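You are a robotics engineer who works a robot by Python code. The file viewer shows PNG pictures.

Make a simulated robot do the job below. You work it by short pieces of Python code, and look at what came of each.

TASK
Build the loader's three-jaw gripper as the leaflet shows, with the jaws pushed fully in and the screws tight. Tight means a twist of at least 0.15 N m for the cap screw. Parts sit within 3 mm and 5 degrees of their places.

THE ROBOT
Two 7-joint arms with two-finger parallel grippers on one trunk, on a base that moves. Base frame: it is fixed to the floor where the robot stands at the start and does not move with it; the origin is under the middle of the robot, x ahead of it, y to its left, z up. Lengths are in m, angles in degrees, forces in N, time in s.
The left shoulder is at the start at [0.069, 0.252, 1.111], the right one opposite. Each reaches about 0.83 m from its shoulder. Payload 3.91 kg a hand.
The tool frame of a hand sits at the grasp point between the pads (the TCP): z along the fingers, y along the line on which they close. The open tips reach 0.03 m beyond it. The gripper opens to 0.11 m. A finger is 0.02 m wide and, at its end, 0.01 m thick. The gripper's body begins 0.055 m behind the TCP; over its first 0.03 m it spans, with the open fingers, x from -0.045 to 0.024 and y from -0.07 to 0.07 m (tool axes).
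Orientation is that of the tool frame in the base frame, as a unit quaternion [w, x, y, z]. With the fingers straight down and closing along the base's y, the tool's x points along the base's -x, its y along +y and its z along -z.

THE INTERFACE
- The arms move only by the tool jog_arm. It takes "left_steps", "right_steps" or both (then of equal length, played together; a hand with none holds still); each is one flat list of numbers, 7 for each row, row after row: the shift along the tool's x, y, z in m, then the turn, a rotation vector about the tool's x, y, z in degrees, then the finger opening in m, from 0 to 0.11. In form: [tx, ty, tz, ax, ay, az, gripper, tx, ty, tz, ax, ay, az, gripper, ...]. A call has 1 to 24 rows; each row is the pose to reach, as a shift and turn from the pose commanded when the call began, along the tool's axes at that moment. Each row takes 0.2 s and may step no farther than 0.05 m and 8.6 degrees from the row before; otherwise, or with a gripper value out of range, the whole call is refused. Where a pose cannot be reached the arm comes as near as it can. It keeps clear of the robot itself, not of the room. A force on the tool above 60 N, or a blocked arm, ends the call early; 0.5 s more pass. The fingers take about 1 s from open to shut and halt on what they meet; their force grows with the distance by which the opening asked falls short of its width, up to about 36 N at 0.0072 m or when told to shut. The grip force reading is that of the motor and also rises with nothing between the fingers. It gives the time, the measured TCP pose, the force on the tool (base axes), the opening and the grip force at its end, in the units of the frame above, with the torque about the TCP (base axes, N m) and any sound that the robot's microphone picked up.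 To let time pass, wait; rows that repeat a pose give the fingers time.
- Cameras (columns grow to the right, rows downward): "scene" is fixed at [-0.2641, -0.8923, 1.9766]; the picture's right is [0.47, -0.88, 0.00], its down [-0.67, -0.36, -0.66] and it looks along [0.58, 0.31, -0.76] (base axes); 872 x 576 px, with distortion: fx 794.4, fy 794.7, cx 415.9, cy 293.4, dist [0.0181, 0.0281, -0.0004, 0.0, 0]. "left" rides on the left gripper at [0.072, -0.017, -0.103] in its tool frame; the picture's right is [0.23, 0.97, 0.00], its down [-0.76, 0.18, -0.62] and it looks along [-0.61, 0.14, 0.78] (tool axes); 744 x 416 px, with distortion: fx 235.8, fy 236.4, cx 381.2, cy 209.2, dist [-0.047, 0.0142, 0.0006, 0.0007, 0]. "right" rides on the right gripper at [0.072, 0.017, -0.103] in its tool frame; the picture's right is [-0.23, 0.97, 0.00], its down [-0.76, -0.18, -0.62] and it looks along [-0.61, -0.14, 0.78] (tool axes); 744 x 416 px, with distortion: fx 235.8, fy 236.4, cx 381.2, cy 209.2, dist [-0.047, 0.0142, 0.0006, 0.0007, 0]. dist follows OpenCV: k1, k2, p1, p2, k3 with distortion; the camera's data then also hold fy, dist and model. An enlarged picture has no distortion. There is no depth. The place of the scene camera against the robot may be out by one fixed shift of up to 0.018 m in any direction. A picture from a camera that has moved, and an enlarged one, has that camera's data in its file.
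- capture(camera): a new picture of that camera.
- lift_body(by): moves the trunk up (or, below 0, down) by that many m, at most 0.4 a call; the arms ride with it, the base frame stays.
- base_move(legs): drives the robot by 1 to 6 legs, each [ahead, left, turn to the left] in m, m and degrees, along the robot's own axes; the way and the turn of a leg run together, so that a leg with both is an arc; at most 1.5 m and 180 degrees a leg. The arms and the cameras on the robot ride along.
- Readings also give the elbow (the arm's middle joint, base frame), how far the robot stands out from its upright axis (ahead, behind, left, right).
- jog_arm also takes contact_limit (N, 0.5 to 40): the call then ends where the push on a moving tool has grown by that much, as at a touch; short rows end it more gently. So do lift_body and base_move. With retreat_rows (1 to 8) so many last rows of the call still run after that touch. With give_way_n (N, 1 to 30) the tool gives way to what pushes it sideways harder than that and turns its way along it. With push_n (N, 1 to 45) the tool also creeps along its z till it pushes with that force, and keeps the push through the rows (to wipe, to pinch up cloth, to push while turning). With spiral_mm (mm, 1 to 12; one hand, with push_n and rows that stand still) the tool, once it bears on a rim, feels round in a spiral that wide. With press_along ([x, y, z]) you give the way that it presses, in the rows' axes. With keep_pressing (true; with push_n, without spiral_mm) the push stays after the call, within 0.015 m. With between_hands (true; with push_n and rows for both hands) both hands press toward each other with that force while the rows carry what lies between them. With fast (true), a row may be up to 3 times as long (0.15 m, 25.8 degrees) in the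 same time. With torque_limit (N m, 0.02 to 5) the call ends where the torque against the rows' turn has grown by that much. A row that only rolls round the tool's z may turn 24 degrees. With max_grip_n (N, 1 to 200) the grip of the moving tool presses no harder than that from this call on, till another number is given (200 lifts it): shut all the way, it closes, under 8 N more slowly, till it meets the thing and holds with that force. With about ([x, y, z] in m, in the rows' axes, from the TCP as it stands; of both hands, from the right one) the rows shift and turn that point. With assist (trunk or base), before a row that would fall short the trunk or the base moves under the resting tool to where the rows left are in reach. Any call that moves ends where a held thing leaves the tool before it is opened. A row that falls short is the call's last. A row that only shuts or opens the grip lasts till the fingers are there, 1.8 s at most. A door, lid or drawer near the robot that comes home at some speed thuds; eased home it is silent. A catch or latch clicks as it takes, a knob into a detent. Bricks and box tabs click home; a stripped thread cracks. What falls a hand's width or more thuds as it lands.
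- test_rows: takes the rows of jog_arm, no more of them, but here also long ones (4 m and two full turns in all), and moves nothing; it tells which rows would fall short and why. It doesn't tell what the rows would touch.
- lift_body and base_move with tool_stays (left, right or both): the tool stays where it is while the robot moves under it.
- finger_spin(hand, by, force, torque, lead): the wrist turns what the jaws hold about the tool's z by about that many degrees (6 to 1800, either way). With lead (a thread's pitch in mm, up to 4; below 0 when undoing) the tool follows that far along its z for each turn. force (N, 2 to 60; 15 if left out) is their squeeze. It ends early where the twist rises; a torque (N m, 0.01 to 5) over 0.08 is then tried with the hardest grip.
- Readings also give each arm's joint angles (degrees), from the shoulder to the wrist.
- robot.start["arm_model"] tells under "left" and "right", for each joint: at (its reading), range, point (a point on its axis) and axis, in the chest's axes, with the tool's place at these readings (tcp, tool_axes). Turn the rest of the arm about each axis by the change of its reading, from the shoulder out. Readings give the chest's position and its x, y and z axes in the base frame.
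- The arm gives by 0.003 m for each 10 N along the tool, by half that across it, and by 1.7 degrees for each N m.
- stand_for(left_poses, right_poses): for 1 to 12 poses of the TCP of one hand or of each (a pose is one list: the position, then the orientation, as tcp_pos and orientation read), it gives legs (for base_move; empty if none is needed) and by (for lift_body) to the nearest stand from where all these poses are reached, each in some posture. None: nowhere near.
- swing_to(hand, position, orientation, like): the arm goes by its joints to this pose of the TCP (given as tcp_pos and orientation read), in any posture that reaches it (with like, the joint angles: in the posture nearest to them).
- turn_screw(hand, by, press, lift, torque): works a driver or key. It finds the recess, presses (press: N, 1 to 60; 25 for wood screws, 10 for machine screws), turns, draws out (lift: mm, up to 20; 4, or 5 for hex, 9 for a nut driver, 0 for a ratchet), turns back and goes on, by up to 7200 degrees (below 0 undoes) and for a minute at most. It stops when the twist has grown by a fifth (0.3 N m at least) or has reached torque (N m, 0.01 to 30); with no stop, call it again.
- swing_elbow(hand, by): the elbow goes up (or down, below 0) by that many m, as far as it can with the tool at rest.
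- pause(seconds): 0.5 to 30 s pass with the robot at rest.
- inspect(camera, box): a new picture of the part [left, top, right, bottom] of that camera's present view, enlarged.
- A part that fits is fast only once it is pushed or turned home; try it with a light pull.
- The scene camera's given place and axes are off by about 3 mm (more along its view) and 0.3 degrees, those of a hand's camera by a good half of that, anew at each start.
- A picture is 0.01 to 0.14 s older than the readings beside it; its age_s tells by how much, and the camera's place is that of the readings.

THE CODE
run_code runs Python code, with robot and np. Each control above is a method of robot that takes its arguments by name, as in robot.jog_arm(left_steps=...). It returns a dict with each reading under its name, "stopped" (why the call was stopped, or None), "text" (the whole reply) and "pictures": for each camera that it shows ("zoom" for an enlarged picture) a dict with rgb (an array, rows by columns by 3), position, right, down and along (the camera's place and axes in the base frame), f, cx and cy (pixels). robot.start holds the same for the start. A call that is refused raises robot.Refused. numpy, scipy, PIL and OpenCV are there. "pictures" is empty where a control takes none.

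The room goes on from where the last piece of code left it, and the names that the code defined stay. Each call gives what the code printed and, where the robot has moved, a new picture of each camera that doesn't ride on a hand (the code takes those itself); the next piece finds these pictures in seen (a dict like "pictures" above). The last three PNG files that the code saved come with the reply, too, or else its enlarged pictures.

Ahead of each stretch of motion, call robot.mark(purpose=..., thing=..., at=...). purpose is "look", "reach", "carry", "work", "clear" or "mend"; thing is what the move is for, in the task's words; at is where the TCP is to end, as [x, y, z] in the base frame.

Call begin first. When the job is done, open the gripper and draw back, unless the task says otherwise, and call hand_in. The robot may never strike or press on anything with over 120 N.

Request:
begin()

```text
The code runs in /workdir/runs/start0.
t: 0.0
left_tcp_pos: [0.4313, -0.0338, 1.2023]
left_orientation: [0.001, 0.001, 1.0, 0.0]
left_wrist_force: [0.0, -0.2, -0.4]
left_wrist_torque: [0.02, -0.03, 0.01]
left_finger_gap: 0.1102
left_finger_force: 0.2
left_joint angles: [142.3, 1.9, -69.0, 76.4, 109.7, -115.2, 83.4]
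left_elbow: [0.3725, 0.2341, 1.2514]
right_tcp_pos: [0.2928, -0.3182, 1.1899]
right_orientation: [0.001, 0.0, 1.0, 0.001]
right_wrist_force: [0.7, 0.6, 1.1]
right_wrist_torque: [-0.01, 0.02, -0.02]
right_finger_gap: 0.11
right_finger_force: 0.0
right_joint angles: [30.1, 119.6, 40.7, 123.7, -41.4, 102.1, -129.9]
right_elbow: [0.0898, -0.5348, 1.2956]
trunk travel left (down, up): [-0.375, 0.139]
robot x, y, heading: [-0.0016, -0.0006, 0.3]
stands out: [0.48, 0.3, 0.317, 0.611]
chest position: [0.0526, -0.0007, 1.121]
chest axes: [[0.8749, 0.0, -0.4843], [0.0, 1.0, 0.0], [0.4843, 0.0, 0.8749]]
at 0 s; pictures: scene
```

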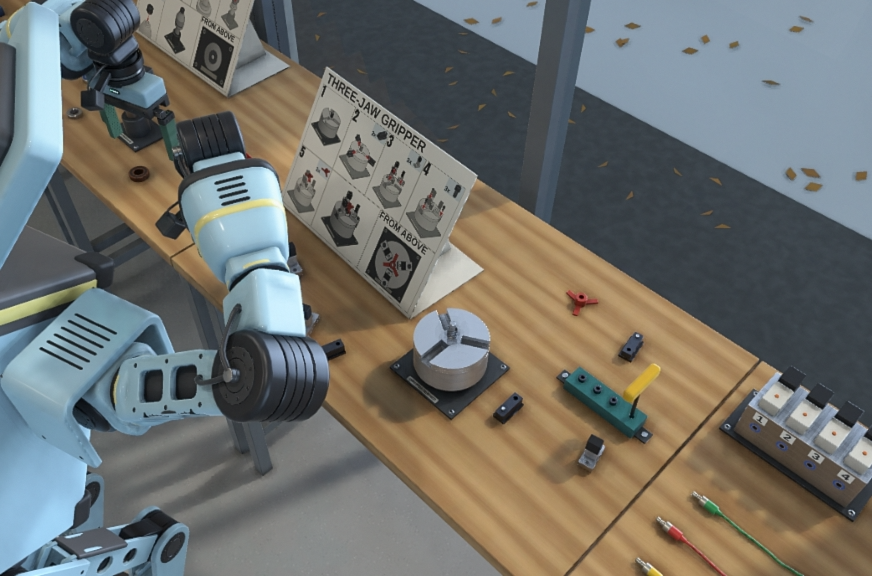

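```python
from PIL import Image
import cv2
def save(p,name,scale=1):
    im=Image.fromarray(np.asarray(p['rgb']).astype(np.uint8))
    if scale!=1: im=im.resize((int(im.width*scale),int(im.height*scale)),Image.LANCZOS)
    im.save(name)
print(robot.start.keys())
r=robot.inspect(camera='scene',box=[270,55,490,325]); z=r['pictures']['zoom']; print(z['rgb'].shape, {k:v for k,v in z.items() if k!='rgb'}); save(z,'a.png')
r=robot.inspect(camera='scene',box=[380,270,680,490]); save(r['pictures']['zoom'],'b.png')
r=robot.inspect(camera='scene',box=[240,220,400,380]); save(r['pictures']['zoom'],'c.png')
```

```text
dict_keys(['stopped', 'text', 't', 'left_tcp_pos', 'left_orientation', 'left_wrist_force', 'left_wrist_torque', 'left_finger_gap', 'left_finger_force', 'left_joint angles', 'left_elbow', 'right_tcp_pos', 'right_orientation', 'right_wrist_force', 'right_wrist_torque', 'right_finger_gap', 'right_finger_force', 'right_joint angles', 'right_elbow', 'trunk travel left (down, up)', 'robot x, y, heading', 'stands out', 'chest position', 'chest axes', 'pictures', 'arm_model'])
(577, 872, 3) {'position': array([-0.2641, -0.8923,  1.9766]), 'right': array([ 0.474 , -0.8805,  0.    ]), 'down': array([-0.6653, -0.3581, -0.6551]), 'along': array([ 0.5768,  0.3105, -0.7556]), 'f': 1702.2, 'cx': 512.7, 'cy': 509.3, 'age_s': 0.04}
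at 0 s; pictures: a.png, b.png, c.png
```

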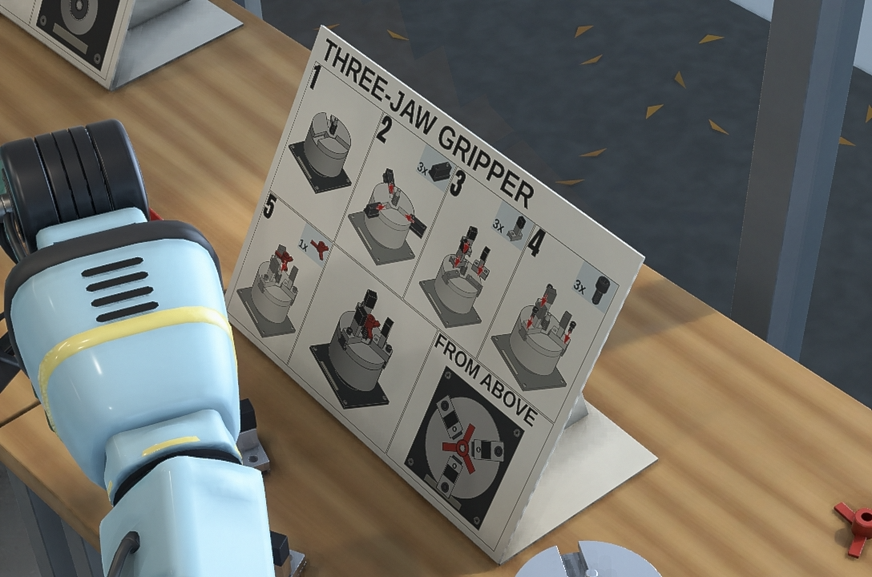

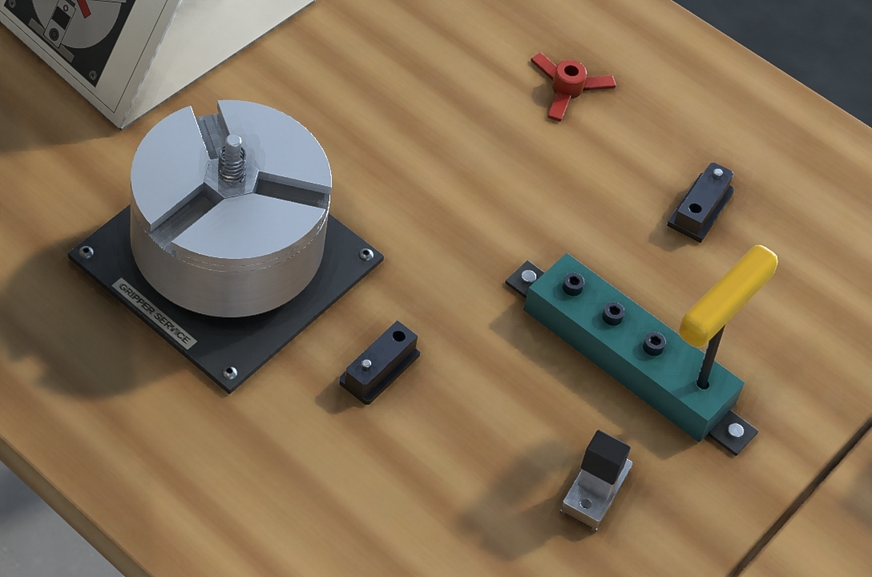

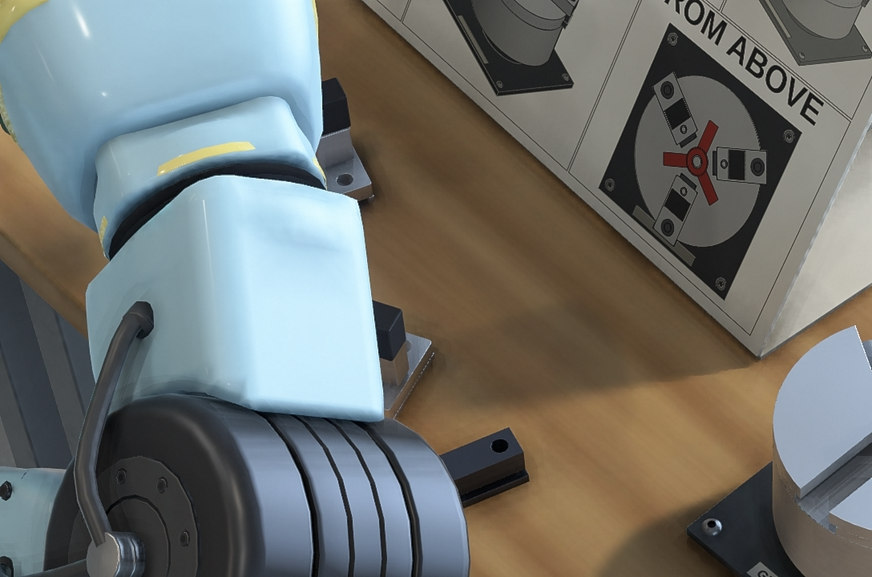

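```python
r=robot.inspect(camera='scene',box=[320,105,420,200]); save(r['pictures']['zoom'],'a.png')
r=robot.inspect(camera='scene',box=[365,135,475,245]); save(r['pictures']['zoom'],'b.png')
r=robot.inspect(camera='scene',box=[280,145,380,255]); save(r['pictures']['zoom'],'c.png')
```

```text
at 0 s; pictures: a.png, b.png, c.png
```

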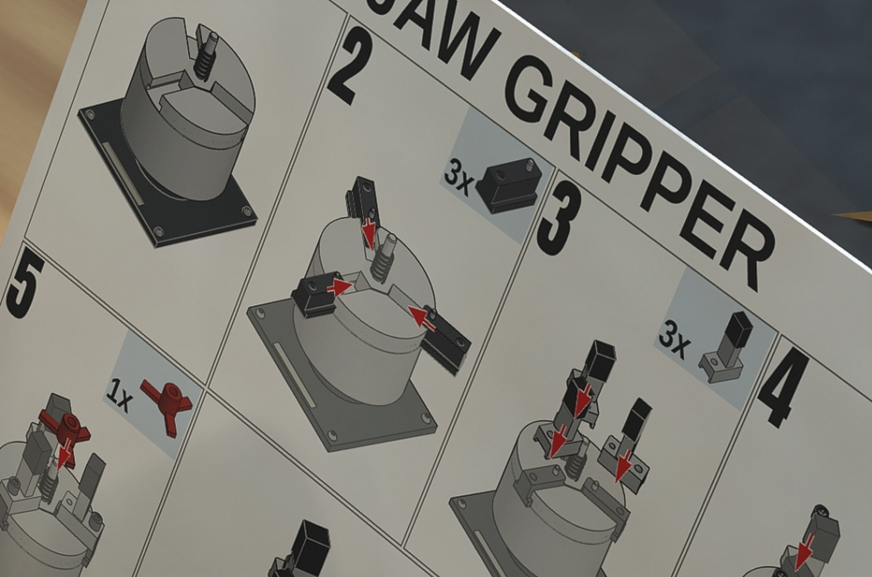

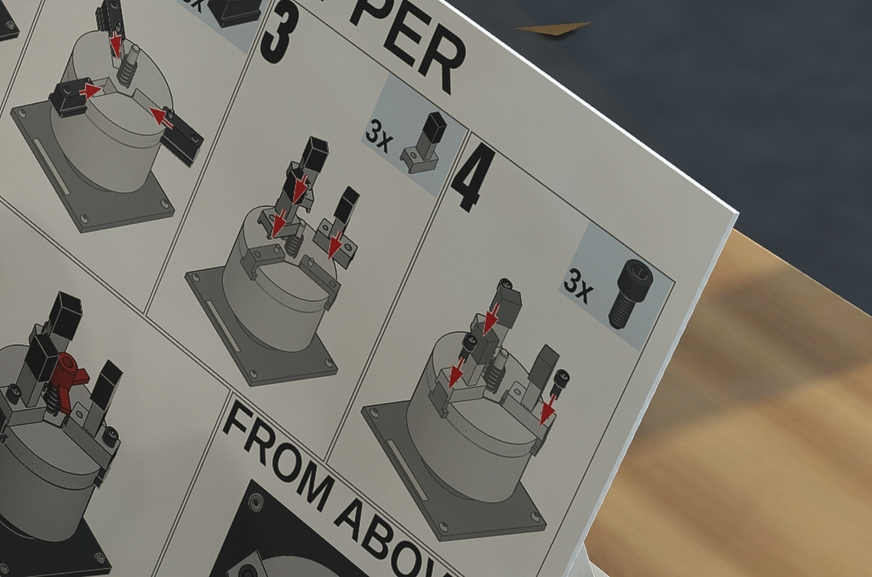

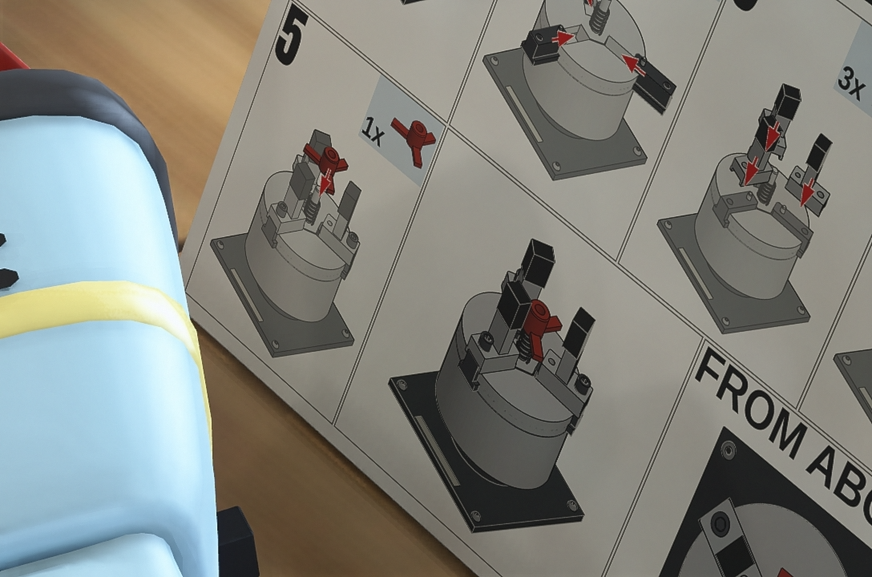

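```python
r=robot.capture(camera='left'); save(r['pictures']['left'],'a.png',1.5); print({k:v for k,v in r['pictures']['left'].items() if k!='rgb'})
r=robot.capture(camera='right'); save(r['pictures']['right'],'b.png',1.5); print({k:v for k,v in r['pictures']['right'].items() if k!='rgb'})
r=robot.inspect(camera='scene',box=[355,215,435,310]); save(r['pictures']['zoom'],'c.png')
print(robot.start['arm_model'])
print({k:v for k,v in robot.start['pictures']['scene'].items() if k!='rgb'})
```

```text
{'position': array([ 0.3576, -0.0512,  1.3067]), 'right': array([-2.287e-01,  9.735e-01, -1.000e-04]), 'down': array([0.7616, 0.179 , 0.6228]), 'along': array([ 0.6063,  0.1423, -0.7824]), 'f': 235.8, 'cx': 381.2, 'cy': 209.2, 'fy': 236.4, 'dist': array([-0.047 ,  0.0142,  0.0006,  0.0007,  0.    ]), 'model': 'radial', 'age_s': 0.036}
{'position': array([ 0.2196, -0.3007,  1.2935]), 'right': array([ 2.274e-01,  9.738e-01, -6.000e-04]), 'down': array([ 0.762 , -0.1776,  0.6227]), 'along': array([ 0.6063, -0.142 , -0.7825]), 'f': 235.8, 'cx': 381.2, 'cy': 209.2, 'fy': 236.4, 'dist': array([-0.047 ,  0.0142,  0.0006,  0.0007,  0.    ]), 'model': 'radial', 'age_s': 0.039}
{'left': {'at': [142.32, 1.92, -68.98, 76.45, 109.71, -115.17, 83.41], 'range': [[-66.0, 170.0], [-23.0, 147.0], [-147.0, 147.0], [2.0, 144.0], [-164.0, 164.0], [-115.0, 115.0], [-172.0, 172.0]], 'point': [[0.02, 0.182, 0.0], [0.02, 0.252, 0.0], [0.081, 0.2553, 0.079], [0.2154, 0.2351, 0.2706], [0.2238, 0.1543, 0.3335], [0.1999, -0.0335, 0.4217], [0.2265, -0.0335, 0.3736]], 'axis': [[0.0, -1.0, 0.0], [-0.7915, 0.0, 0.6112], [-0.6109, -0.0334, -0.791], [0.7461, -0.3585, -0.561], [0.1143, 0.8991, -0.4225], [-0.8692, -0.1155, -0.4809], [-0.4841, -0.0002, 0.875]], 'slides': [False, False, False, False, False, False,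 False], 'tcp': [0.2919, -0.0335, 0.2555], 'tool_axes': [[-0.875, -0.0007, -0.4841], [-0.0007, 1.0, -0.0001], [0.4841, 0.0002, -0.875]]}, 'right': {'at': [30.14, 119.61, 40.67, 123.66, -41.37, 102.14, -129.91], 'range': [[-66.0, 170.0], [-23.0, 147.0], [-147.0, 147.0], [2.0, 144.0], [-164.0, 164.0], [-115.0, 115.0], [-172.0, 172.0]], 'point': [[0.02, -0.182, 0.0], [0.02, -0.252, 0.0], [-0.0048, -0.3388, 0.0427], [-0.0514, -0.5317, 0.1683], [-0.0075, -0.4743, 0.2415], [0.0858, -0.3177, 0.3434], [0.1125, -0.3177, 0.2953]], 'axis': [[0.0, -1.0, 0.0], [-0.8648, 0.0, -0.5021], [-0.2481, -0.8694, 0.4273], [-0.8947, 0.3748, 0.2432], [0.4468, 0.7499, 0.4879], [-0.671, 0.6416, -0.3716], [0.4846, 0.0002, -0.8748]], 'slides': [False, False, False, False, False, False, False], 'tcp': [0.1779, -0.3176, 0.1772], 'tool_axes': [[-0.8748, 0.0001, -0.4846], [0.0, 1.0, 0.0002], [0.4846, 0.0002, -0.8748]]}}
{'position': array([-0.2641, -0.8923,  1.9766]), 'right': array([ 0.474 , -0.8805,  0.    ]), 'down': array([-0.6653, -0.3581, -0.6551]), 'along': array([ 0.5768,  0.3105, -0.7556]), 'f': 794.4, 'cx': 415.9, 'cy': 293.4, 'fy': 794.7, 'dist': array([ 0.0181,  0.0281, -0.0004,  0.    ,  0.    ]), 'model': 'radial', 'age_s': 0.04}
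at 0 s; pictures: a.png, b.png, c.png
```

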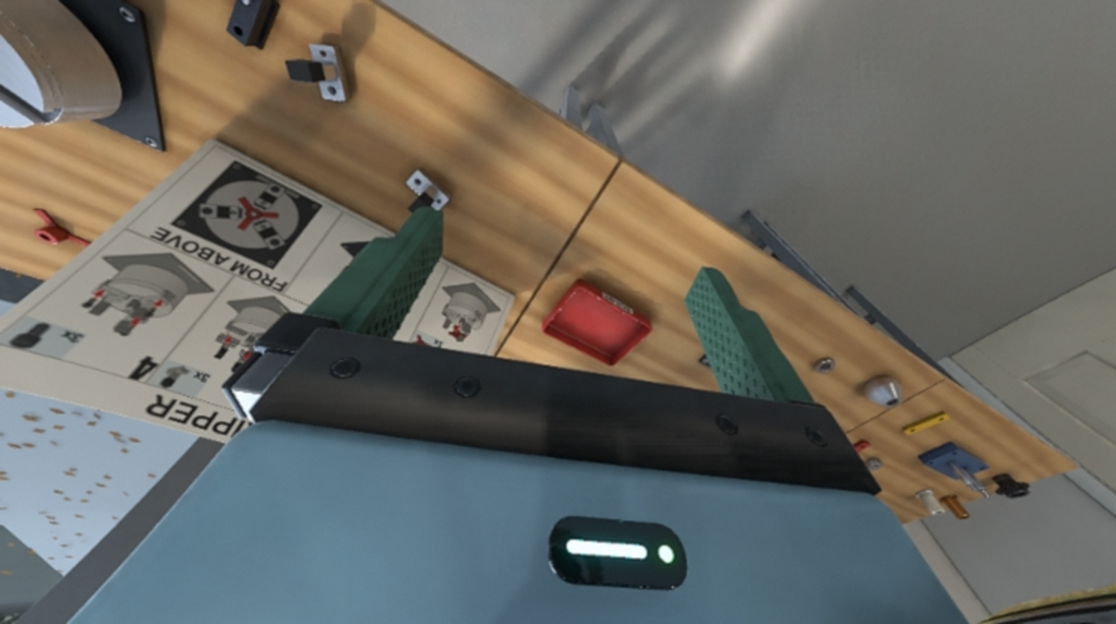

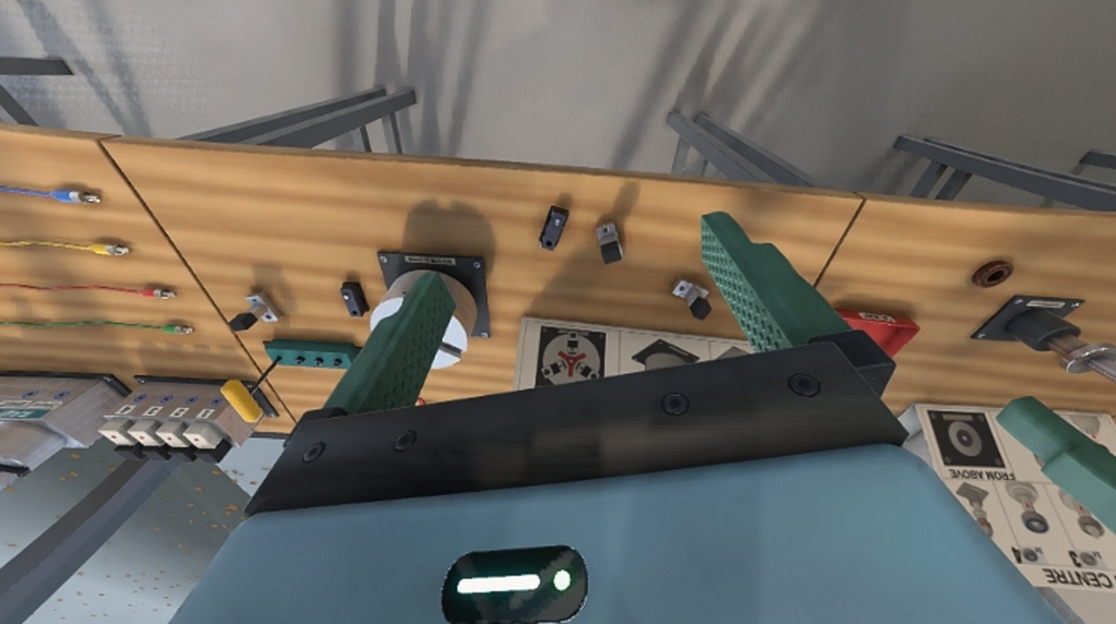

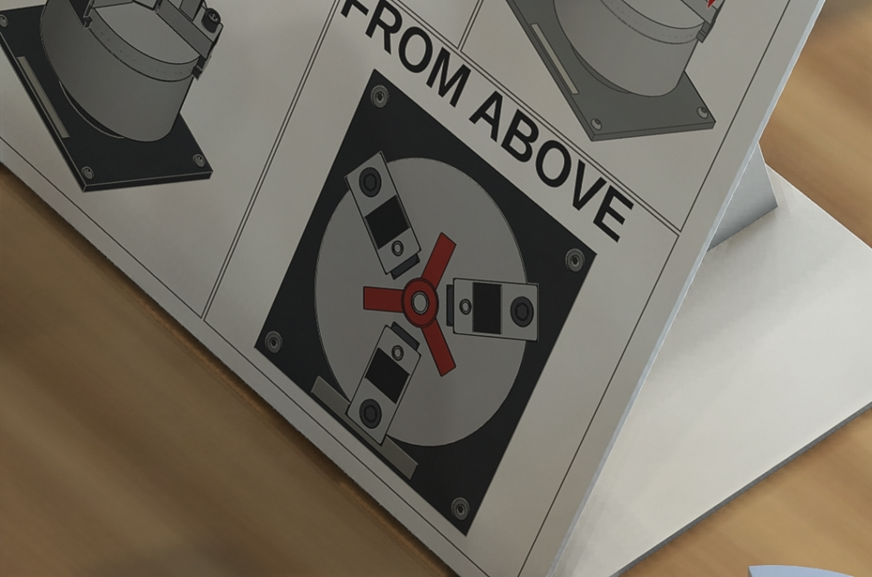

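```python
Z={}
def zoom(cam,box,name,key=None):
    r=robot.inspect(camera=cam,box=[int(round(b)) for b in box]); z=r['pictures']['zoom']; save(z,name)
    Z[key or name]=z
    return z
zoom('scene',[385,300,515,420],'a.png','body')
zoom('scene',[475,370,620,480],'b.png','j1')
zoom('scene',[545,280,690,380],'c.png','star')
for k in Z: print(k,{kk:v for kk,v in Z[k].items() if kk!='rgb'})
```

```text
body {'position': array([-0.2641, -0.8923,  1.9766]), 'right': array([ 0.474 , -0.8805,  0.    ]), 'down': array([-0.6653, -0.3581, -0.6551]), 'along': array([ 0.5768,  0.3105, -0.7556]), 'f': 3821.8, 'cx': 271.9, 'cy': -31.8, 'age_s': 0.04}
j1 {'position': array([-0.2641, -0.8923,  1.9766]), 'right': array([ 0.474 , -0.8805,  0.    ]), 'down': array([-0.6653, -0.3581, -0.6551]), 'along': array([ 0.5768,  0.3105, -0.7556]), 'f': 4173.5, 'cx': -254.6, 'cy': -402.0, 'age_s': 0.04}
star {'position': array([-0.2641, -0.8923,  1.9766]), 'right': array([ 0.474 , -0.8805,  0.    ]), 'down': array([-0.6653, -0.3581, -0.6551]), 'along': array([ 0.5768,  0.3105, -0.7556]), 'f': 4588.7, 'cx': -726.2, 'cy': 77.1, 'age_s': 0.04}
at 0 s; pictures: a.png, b.png, c.png
```

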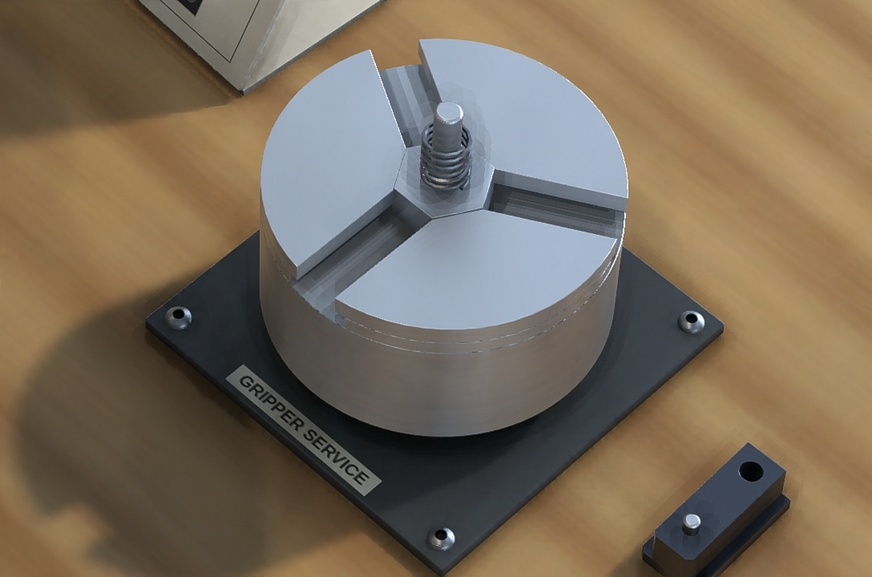

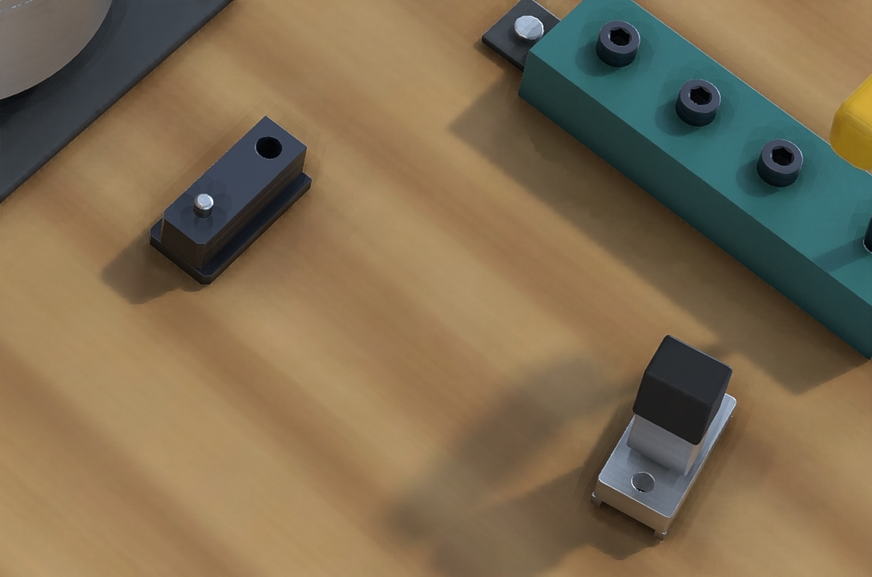

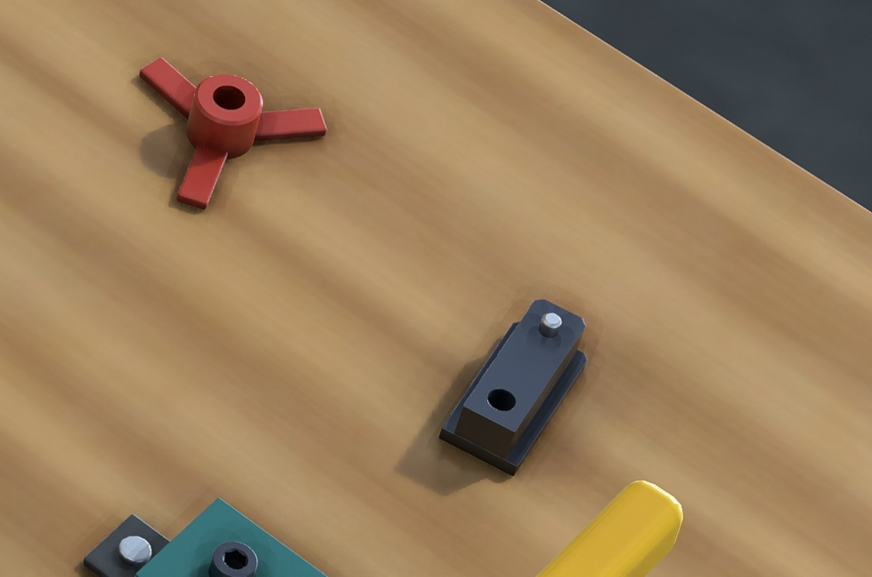

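```python
zoom('right',[220,135,350,255],'a.png','R_body')
zoom('right',[345,120,490,220],'b.png','R_left')
zoom('left',[0,0,170,110],'c.png','L_body')
for k in ['R_body','R_left','L_body']: print(k,{kk:v for kk,v in Z[k].items() if kk!='rgb'})
```

```text
R_body {'position': array([ 0.2196, -0.3007,  1.2935]), 'right': array([ 2.274e-01,  9.738e-01, -6.000e-04]), 'down': array([ 0.762 , -0.1776,  0.6227]), 'along': array([ 0.6063, -0.142 , -0.7825]), 'f': 802.3, 'cx': 706.2, 'cy': 258.3, 'age_s': 0.039}
R_left {'position': array([ 0.2196, -0.3007,  1.2935]), 'right': array([ 2.274e-01,  9.738e-01, -6.000e-04]), 'down': array([ 0.762 , -0.1776,  0.6227]), 'along': array([ 0.6063, -0.142 , -0.7825]), 'f': 971.5, 'cx': 219.8, 'cy': 372.3, 'age_s': 0.039}
L_body {'position': array([ 0.3576, -0.0512,  1.3067]), 'right': array([-2.287e-01,  9.735e-01, -1.000e-04]), 'down': array([0.7616, 0.179 , 0.6228]), 'along': array([ 0.6063,  0.1423, -0.7824]), 'f': 843.5, 'cx': 1400.6, 'cy': 779.3, 'age_s': 0.036}
at 0 s; pictures: a.png, b.png, c.png
```

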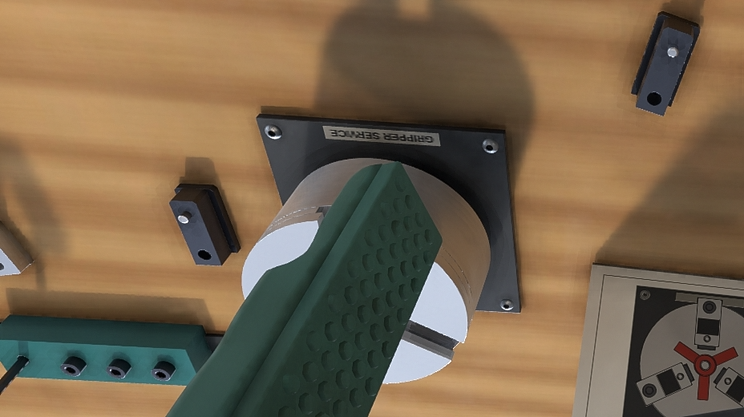

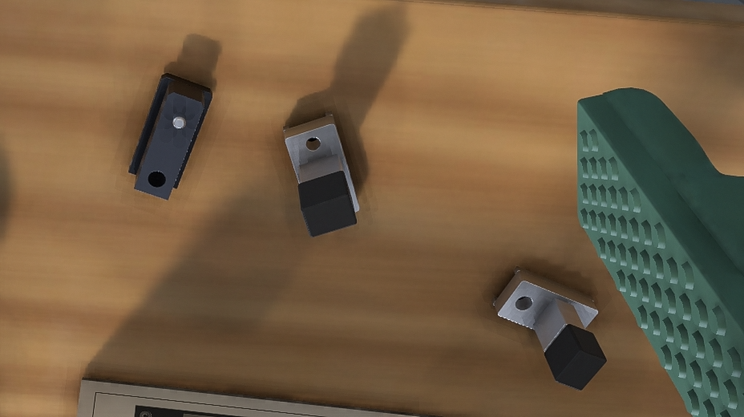

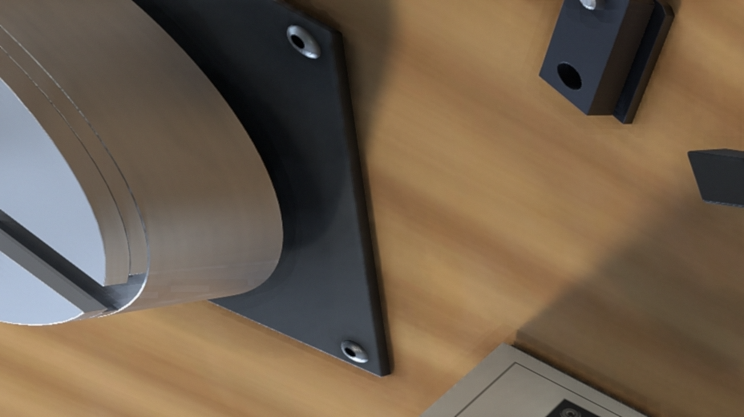

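```python
zoom('left',[135,0,260,85],'a.png','L_jf')
zoom('left',[240,95,330,155],'b.png','L_f')
zoom('right',[135,175,260,290],'c.png','R_right')
for k in ['L_jf','L_f','R_right']: print(k,{kk:v for kk,v in Z[k].items() if kk!='rgb'})
```

```text
L_jf {'position': array([ 0.3576, -0.0512,  1.3067]), 'right': array([-2.287e-01,  9.735e-01, -1.000e-04]), 'down': array([0.7616, 0.179 , 0.6228]), 'along': array([ 0.6063,  0.1423, -0.7824]), 'f': 1082.6, 'cx': 1247.1, 'cy': 999.5, 'age_s': 0.036}
L_f {'position': array([ 0.3576, -0.0512,  1.3067]), 'right': array([-2.287e-01,  9.735e-01, -1.000e-04]), 'down': array([0.7616, 0.179 , 0.6228]), 'along': array([ 0.6063,  0.1423, -0.7824]), 'f': 1569.9, 'cx': 1025.9, 'cy': 778.6, 'age_s': 0.036}
R_right {'position': array([ 0.2196, -0.3007,  1.2935]), 'right': array([ 2.274e-01,  9.738e-01, -6.000e-04]), 'down': array([ 0.762 , -0.1776,  0.6227]), 'along': array([ 0.6063, -0.142 , -0.7825]), 'f': 824.4, 'cx': 1034.4, 'cy': 124.4, 'age_s': 0.039}
at 0 s; pictures: a.png, b.png, c.png
```

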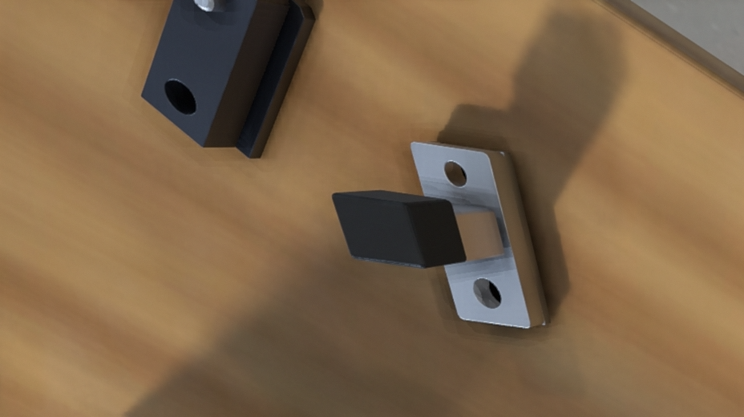

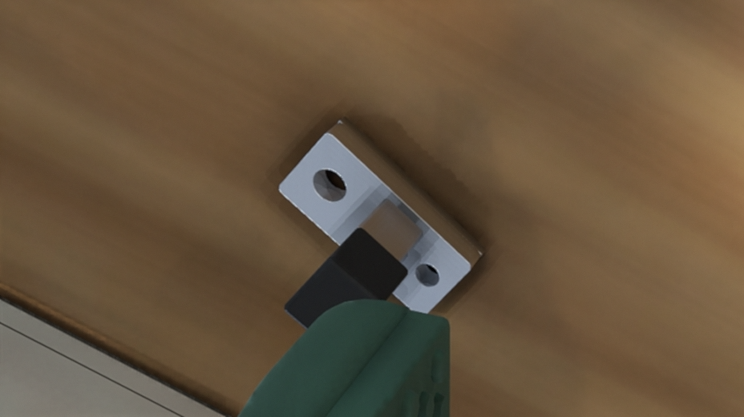

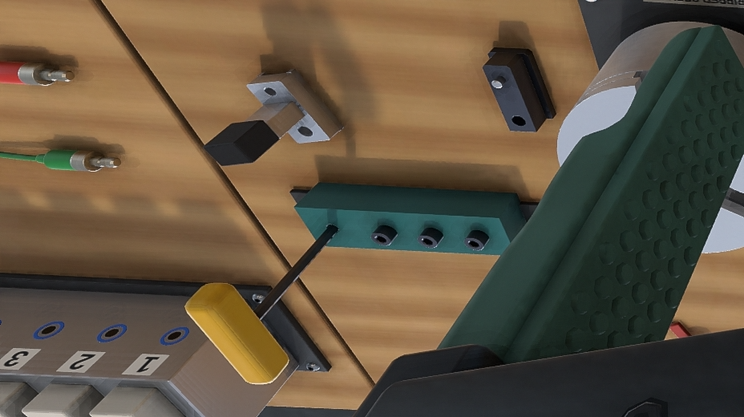

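```python
def ray(p,u,v):
    if 'dist' in p and p.get('dist') is not None:
        K=np.array([[p['f'],0,p['cx']],[0,p.get('fy',p['f']),p['cy']],[0,0,1.]])
        x,y=cv2.undistortPoints(np.array([[[u,v]]],float),K,np.array(p['dist'],float))[0,0]
    else:
        x=(u-p['cx'])/p['f']; y=(v-p['cy'])/p['f']
    d=np.array(p['right'])*x+np.array(p['down'])*y+np.array(p['along'])
    return np.array(p['position'],float), d/np.linalg.norm(d)
def proj(p,P):
    P=np.atleast_2d(P)-np.array(p['position'])
    M=np.array([p['right'],p['down'],p['along']]).T
    c=np.linalg.solve(M,P.T).T
    if 'dist' in p and p.get('dist') is not None:
        K=np.array([[p['f'],0,p['cx']],[0,p.get('fy',p['f']),p['cy']],[0,0,1.]])
        uv=cv2.projectPoints(c,np.zeros(3),np.zeros(3),K,np.array(p['dist'],float))[0][:,0]
    else:
        uv=np.stack([c[:,0]/c[:,2]*p['f']+p['cx'],c[:,1]/c[:,2]*p['f']+p['cy']],1)
    return uv
def tri(*obs):
    A=np.zeros((3,3));b=np.zeros(3);rs=[]
    for p,u,v in obs:
        o,d=ray(p,u,v); M=np.eye(3)-np.outer(d,d); A+=M;b+=M@o; rs.append((o,M))
    X=np.linalg.solve(A,b)
    return X,[round(1000*np.linalg.norm(M@(X-o)),1) for o,M in rs]
def onz(p,u,v,z):
    o,d=ray(p,u,v); return o+d*(z-o[2])/d[2]
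np.set_printoptions(precision=4,suppress=True,linewidth=150)
print('plate screw near-left', tri((Z['R_body'],490,146),(Z['L_body'],300,41)), tri((Z['R_body'],490,146),(Z['body'],178,315)), tri((Z['L_body'],300,41),(Z['body'],178,315)))
print('plate screw far-left', tri((Z['R_body'],507,305),(Z['L_body'],352,351)))
print('plate screw near-right', tri((Z['R_body'],273,132),(Z['body'],441,536)))
print('jaw L hole', tri((Z['R_left'],156.5,179),(Z['L_jf'],180,96)))
print('fin A small hole', tri((Z['R_left'],313,143),(Z['L_jf'],455.5,173)))
print('fin B big hole', tri((Z['R_left'],523.5,303),(Z['L_f'],330,185)))
print('jaw 1 hole', tri((Z['R_right'],518,121),(Z['j1'],268,147)), tri((Z['R_right'],497,84),(Z['j1'],204,201)))
print('screws', tri((Z['R_right'],476,242),(Z['j1'],618,37)),tri((Z['R_right'],429,240),(Z['j1'],699,96)),tri((Z['R_right'],382,238),(Z['j1'],780,157)))
print('fin C hole',tri((Z['R_right'],270,91.5),(Z['j1'],643,482)))
```

```text
plate screw near-left (array([ 0.4403, -0.4921,  0.8527]), [np.float64(1.6), np.float64(1.6)]) (array([ 0.4283, -0.4846,  0.8683]), [np.float64(5.1), np.float64(5.1)]) (array([ 0.4337, -0.4818,  0.8584]), [np.float64(4.7), np.float64(4.7)])
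plate screw far-left (array([ 0.5673, -0.5314,  0.8538]), [np.float64(2.1), np.float64(2.1)])
plate screw near-right (array([ 0.3906, -0.6084,  0.8669]), [np.float64(4.9), np.float64(4.9)])
jaw L hole (array([ 0.4255, -0.38  ,  0.8657]), [np.float64(1.8), np.float64(1.8)])
fin A small hole (array([ 0.4271, -0.3031,  0.86  ]), [np.float64(1.6), np.float64(1.6)])
fin B big hole (array([ 0.543 , -0.2085,  0.8613]), [np.float64(1.9), np.float64(1.9)])
jaw 1 hole (array([ 0.4559, -0.6927,  0.881 ]), [np.float64(5.0), np.float64(5.0)]) (array([ 0.4257, -0.6842,  0.8848]), [np.float64(4.9), np.float64(4.9)])
screws (array([ 0.5377, -0.7752,  0.8932]), [np.float64(4.5), np.float64(4.5)]) (array([ 0.5284, -0.8054,  0.8934]), [np.float64(4.5), np.float64(4.5)]) (array([ 0.5188, -0.8352,  0.8937]), [np.float64(4.7), np.float64(4.7)])
fin C hole (array([ 0.4043, -0.8368,  0.874 ]), [np.float64(4.7), np.float64(4.7)])
at 0 s; pictures: none, as the robot has not moved
```

```python
def crop(p,box,name,s=2):
    im=Image.fromarray(np.asarray(p['rgb']).astype(np.uint8)).crop(box)
    im=im.resize((im.width*s,im.height*s),Image.BICUBIC); im.save(name)
zoom('scene',[380,290,525,386],'a.png','S_body')
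zoom('scene',[545,350,690,446],'b.png','S_rack')
zoom('scene',[480,385,625,481],'c.png','S_j1')
for k in ['S_body','S_rack','S_j1']: print(k,[Z[k][q] for q in('f','cx','cy')])
```

```text
S_body [4776.4, 215.9, 20.5]
S_rack [4780.6, -774.8, -339.9]
S_j1 [4780.6, -385.0, -550.5]
at 0 s; pictures: a.png, b.png, c.png
```

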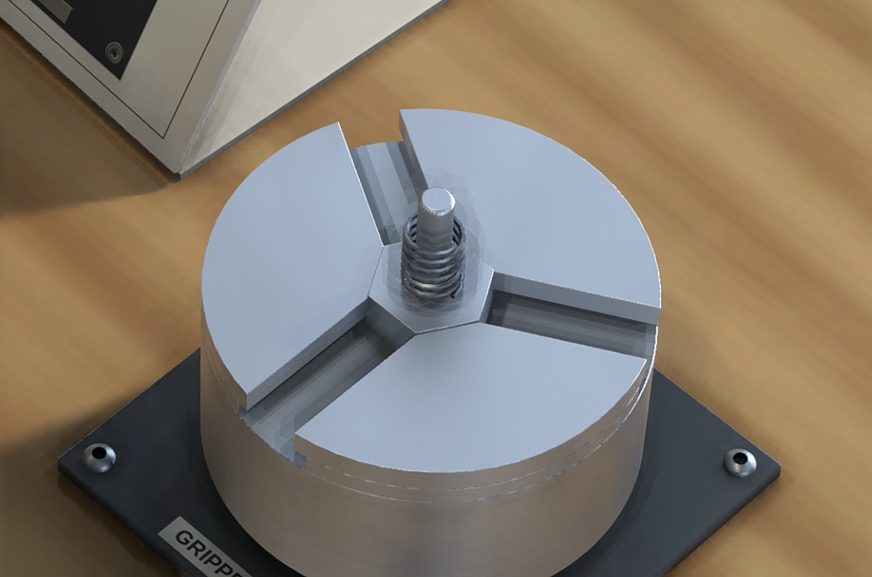

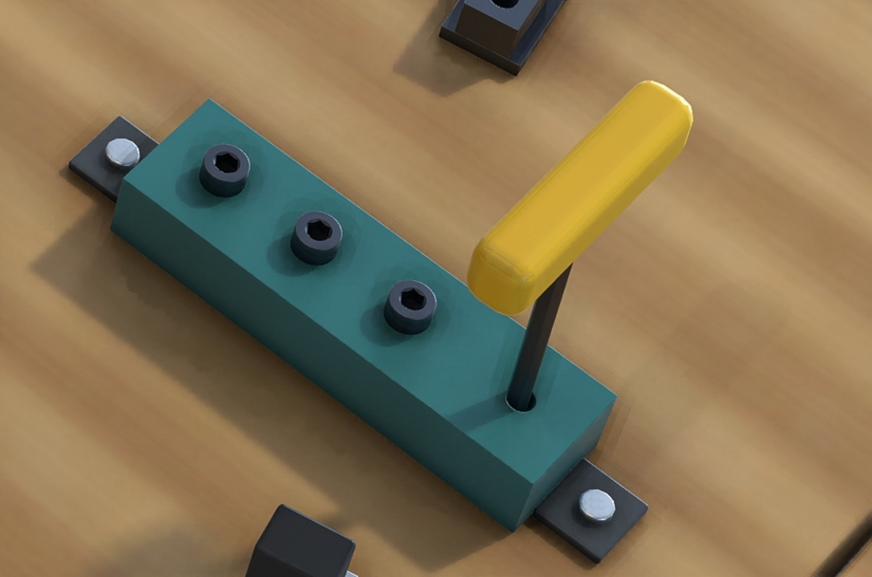

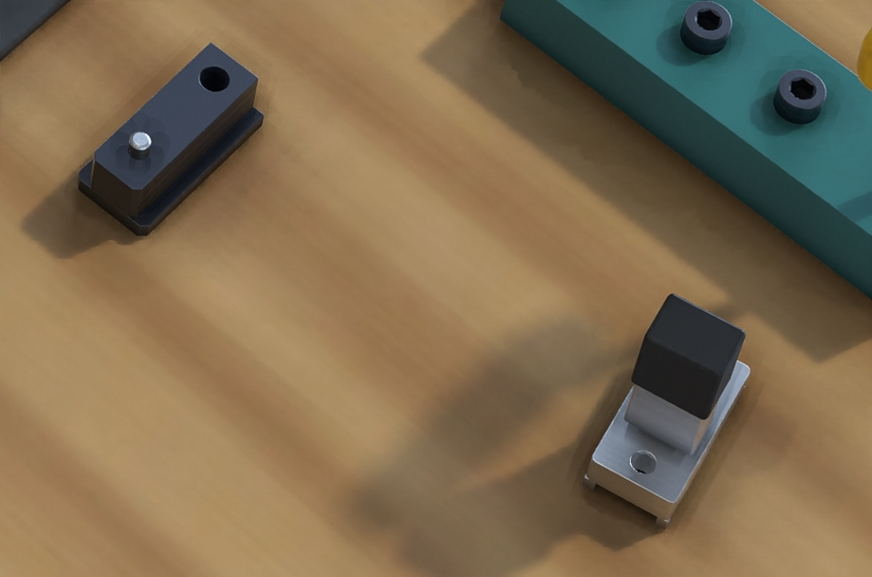

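```python
zoom('right',[160,205,245,255],'a.png','R_rack')
zoom('right',[155,185,255,235],'b.png','R_j1')
zoom('right',[350,130,430,180],'c.png','R_jL')
for k in ['R_rack','R_j1','R_jL']: print(k,[Z[k][q] for q in('f','cx','cy')])
```

```text
R_rack [1906.6, 1857.3, 36.1]
R_j1 [1647.3, 1637.7, 203.6]
R_jL [1948.0, 298.7, 657.3]
at 0 s; pictures: a.png, b.png, c.png
```

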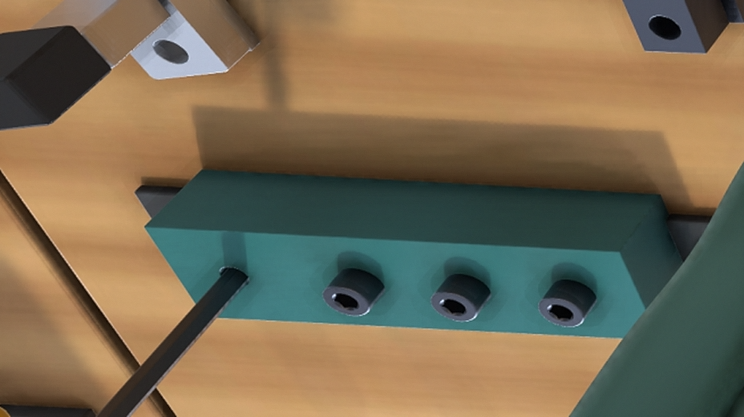

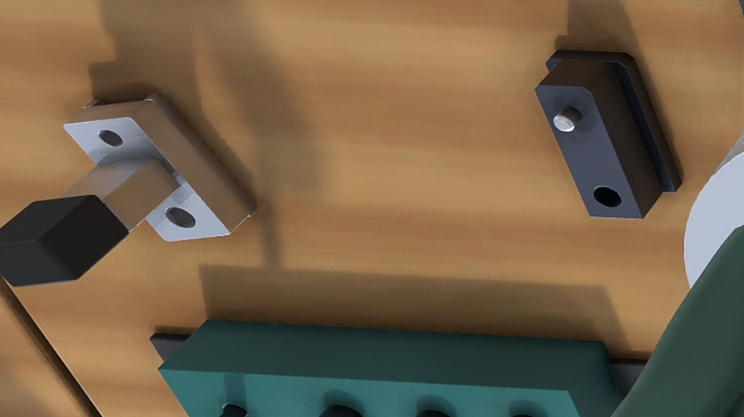

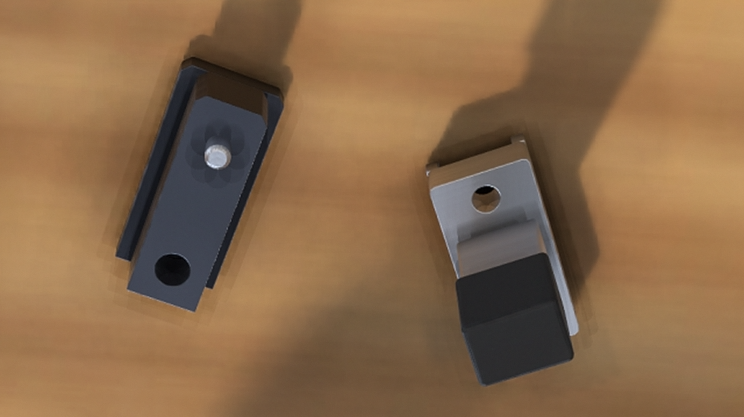

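```python
from scipy.optimize import least_squares
from scipy.spatial.transform import Rotation as Rot
zoom('scene',[240,220,385,316],'a.png','S_fB')
zoom('scene',[270,290,415,386],'b.png','S_jL')
def camof(k): 
    return 'L' if k.startswith('L_') else 'R' if k.startswith('R_') else 'S'
def adj(p,x):
    q=dict(p); R=Rot.from_rotvec(x[3:6]).as_matrix()
    M=np.array([p['right'],p['down'],p['along']]).T
    U,_,Vt=np.linalg.svd(M); M=R@U@Vt
    q['position']=np.array(p['position'])+x[:3]; q['right'],q['down'],q['along']=M.T
    return q
for k in ['S_fB','S_jL']: print(k,[Z[k][q] for q in('f','cx','cy')])
```

```text
S_fB [4780.6, 1057.7, 441.3]
S_jL [4776.4, 876.9, 20.5]
at 0 s; pictures: a.png, b.png
```

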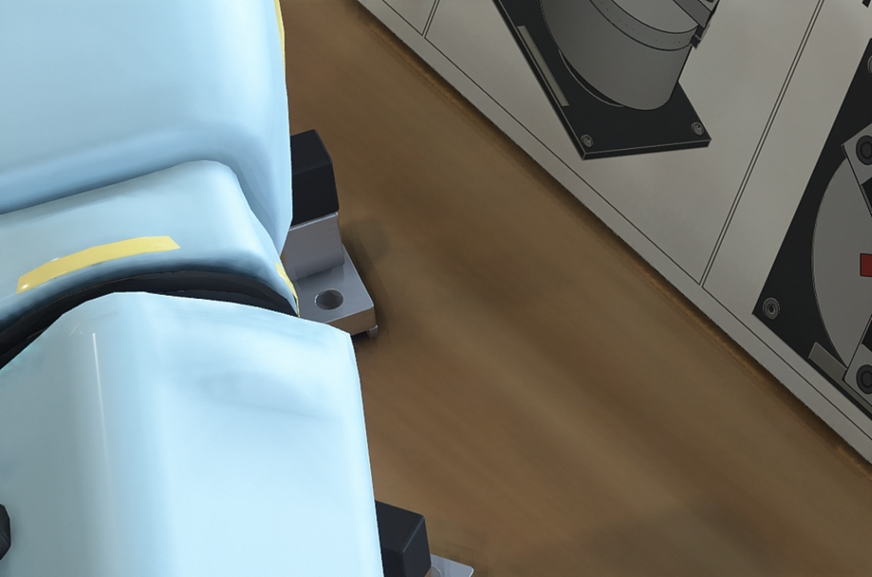

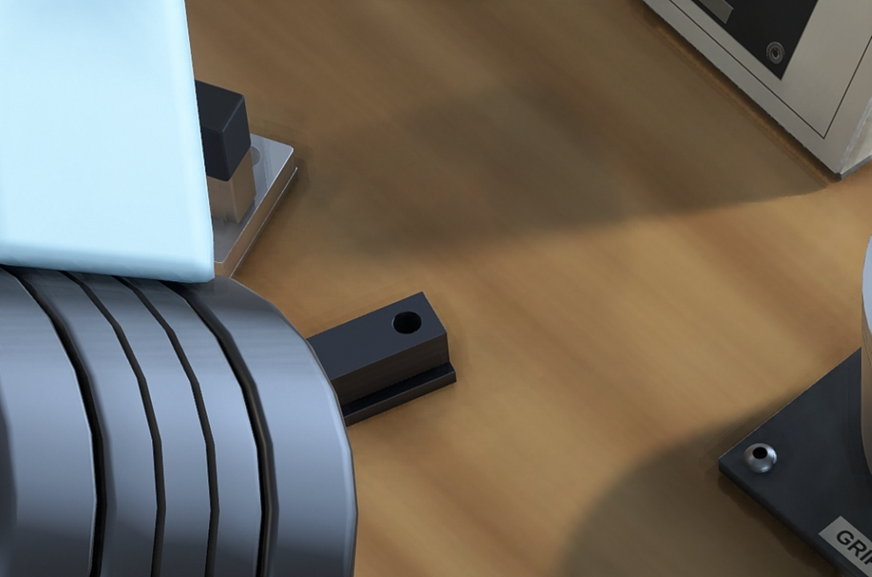

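```python
C={
 'psNL':[('R_body',490,147),('L_body',297,41),('S_body',99,453)],
 'psFL':[('R_body',507,306),('L_body',350,351)],
 'psNR':[('R_body',272,133),('body',441,535)],
 'jL_hole':[('R_jL',172.5,269.5),('L_jf',180,96),('S_jL',407,322.5)],
 'jL_c1':[('R_jL',127,290),('L_jf',141.5,95),('S_jL',447,332)],
 'jL_c2':[('R_jL',195,311.5),('L_jf',205,147),('S_jL',423,292)],
 'fA_small':[('R_jL',486,199),('L_jf',455.5,173)],
 'fB_big':[('R_left',523.5,303),('L_f',330,185),('S_fB',329,299.5)],
 'j1_hole':[('R_j1',607,197),('S_j1',213.5,78.5)],
 'j1_pin':[('R_j1',563.5,123),('S_j1',140.5,140.5)],
 'j1_c1':[('R_j1',589,216),('S_j1',258,78)],
 'j1_c2':[('R_j1',643,218.5),('S_j1',212,43)],
 'fC_small':[('R_j1',110.5,138),('S_j1',643,461.5)],
 's1':[('R_rack',561.5,311),('S_rack',226.5,162)],
 's2':[('R_rack',453.5,306),('S_rack',318.5,229.5)],
 's3':[('R_rack',345.5,300),('S_rack',412.5,298.5)],
 'rk1':[('R_rack',145,226.5),('S_rack',531,484)],
 'rk2':[('R_rack',620,251),('S_rack',123,178)],
 'rk1b':[('R_rack',204,169),('S_rack',514,531)],
 'rk2b':[('R_rack',661,194),('S_rack',111,228)],
}
names=list(C)
X0=np.array([tri(*[(Z[k],u,v) for k,u,v in C[n]])[0] for n in names])
def res(x):
    cam={'S':x[0:6],'R':x[6:12],'L':x[12:18]}; X=x[18:].reshape(-1,3); r=[]
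    for n,P in zip(names,X):
        for k,u,v in C[n]:
            r+=list((proj(adj(Z[k],cam[camof(k)]),P)[0]-[u,v])/1.0)
    r+=list(x[0:3]/0.010)+list(x[3:6]/np.radians(0.2))
    for o in (6,12): r+=list(x[o:o+3]/0.0012)+list(x[o+3:o+6]/np.radians(0.12))
    # same-height priors
    g=lambda n:X[names.index(n)]
    for grp in (['jL_hole','jL_c1','jL_c2','j1_hole','j1_c1','j1_c2'],['psNL','psFL','psNR'],['fA_small','fB_big','fC_small'],['s1','s2','s3'],['rk1','rk2'],['rk1b','rk2b']):
        m=np.mean([g(n)[2] for n in grp]); r+=[(g(n)[2]-m)/0.0002 for n in grp]
    return np.array(r)
s=least_squares(res,np.r_[np.zeros(18),X0.ravel()],x_scale=0.001)
print(s.cost, len(s.fun)); print(s.x[:18].reshape(3,6)*[1000,1000,1000,57.3,57.3,57.3])
for n,P in zip(names,s.x[18:].reshape(-1,3)): print(n,P)
CAM0={'S':s.x[0:6],'R':s.x[6:12],'L':s.x[12:18]}
A={k:adj(Z[k],CAM0[camof(k)]) for k in Z}
```

```text
12.659772500261509 127
[[-1.2011 -7.9475 14.1626 -0.0136 -0.0287 -0.254 ]
 [-0.0255  1.0949 -1.1531  0.1146  0.0766  0.0908]
 [ 0.0428 -0.9805  0.9491 -0.0904  0.0086  0.0182]]
psNL [ 0.4381 -0.4877  0.8599]
psFL [ 0.5637 -0.5268  0.8599]
psNR [ 0.3986 -0.6136  0.8598]
jL_hole [ 0.4235 -0.3774  0.8708]
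jL_c1 [ 0.4262 -0.3894  0.8707]
jL_c2 [ 0.4357 -0.375   0.8705]
fA_small [ 0.4253 -0.3015  0.8652]
fB_big [ 0.5401 -0.2079  0.8653]
j1_hole [ 0.4663 -0.7001  0.8708]
j1_pin [ 0.4348 -0.6912  0.876 ]
j1_c1 [ 0.4723 -0.7109  0.8708]
j1_c2 [ 0.4772 -0.6947  0.8707]
fC_small [ 0.4127 -0.8464  0.8652]
s1 [ 0.5495 -0.7853  0.8846]
s2 [ 0.5399 -0.8159  0.8847]
s3 [ 0.5303 -0.8463  0.8847]
rk1 [ 0.4948 -0.8933  0.8765]
rk2 [ 0.5367 -0.7606  0.8765]
rk1b [ 0.4955 -0.8936  0.8508]
rk2b [ 0.5371 -0.7607  0.8509]
at 0 s; pictures: none, as the robot has not moved
```

```python
ZT=0.8508
pc=(np.array([0.5637,-0.5268])+np.array([0.3986,-0.6136]))/2
def zat(p,u,v,xy):
    o,d=ray(p,u,v); t=np.dot(np.array(xy)-o[:2],d[:2])/np.dot(d[:2],d[:2]); P=o+t*d
    return P
b=A['S_body']
hexp=[(384,245),(369,297),(416,334),(480,321),(494,272)]
outer=[(338,122),(399,110),(661,308),(646,360),(294,432),(246,394)]
print('centre',pc, zat(b,*np.mean([(384,245),(480,321)],0),pc), zat(b,*np.mean([(369,297),(494,272)],0),pc))
for zt in (0.925,0.93,0.935):
    P=np.array([onz(b,u,v,zt) for u,v in outer]); print(zt,P[:,:2].mean(0))
print('pin top',zat(b,437,201,pc), 'spring top',zat(b,435,236,pc))
print('L tri', tri((A['L_body'],106,285),(A['S_body'],399,110)), tri((A['L_body'],106,285),(A['S_body'],338,122)))
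print('R tri', tri((A['R_body'],461,343),(A['S_body'],338,122)), tri((A['R_body'],451,361),(A['S_body'],399,110)))
```

```text
centre [ 0.4811 -0.5702] [ 0.4815 -0.571   0.9414] [ 0.4815 -0.5709  0.9407]
0.925 [ 0.4924 -0.5658]
0.93 [ 0.4889 -0.5673]
0.935 [ 0.4853 -0.5689]
pin top [ 0.4815 -0.5711  0.9778] spring top [ 0.4815 -0.5711  0.9624]
L tri (array([ 0.5308, -0.5327,  0.9346]), [np.float64(6.1), np.float64(6.1)]) (array([ 0.5221, -0.5209,  0.9397]), [np.float64(0.1), np.float64(0.1)])
R tri (array([ 0.5203, -0.5218,  0.9423]), [np.float64(0.0), np.float64(0.0)]) (array([ 0.5337, -0.5347,  0.9414]), [np.float64(0.4), np.float64(0.4)])
at 0 s; pictures: none, as the robot has not moved
```

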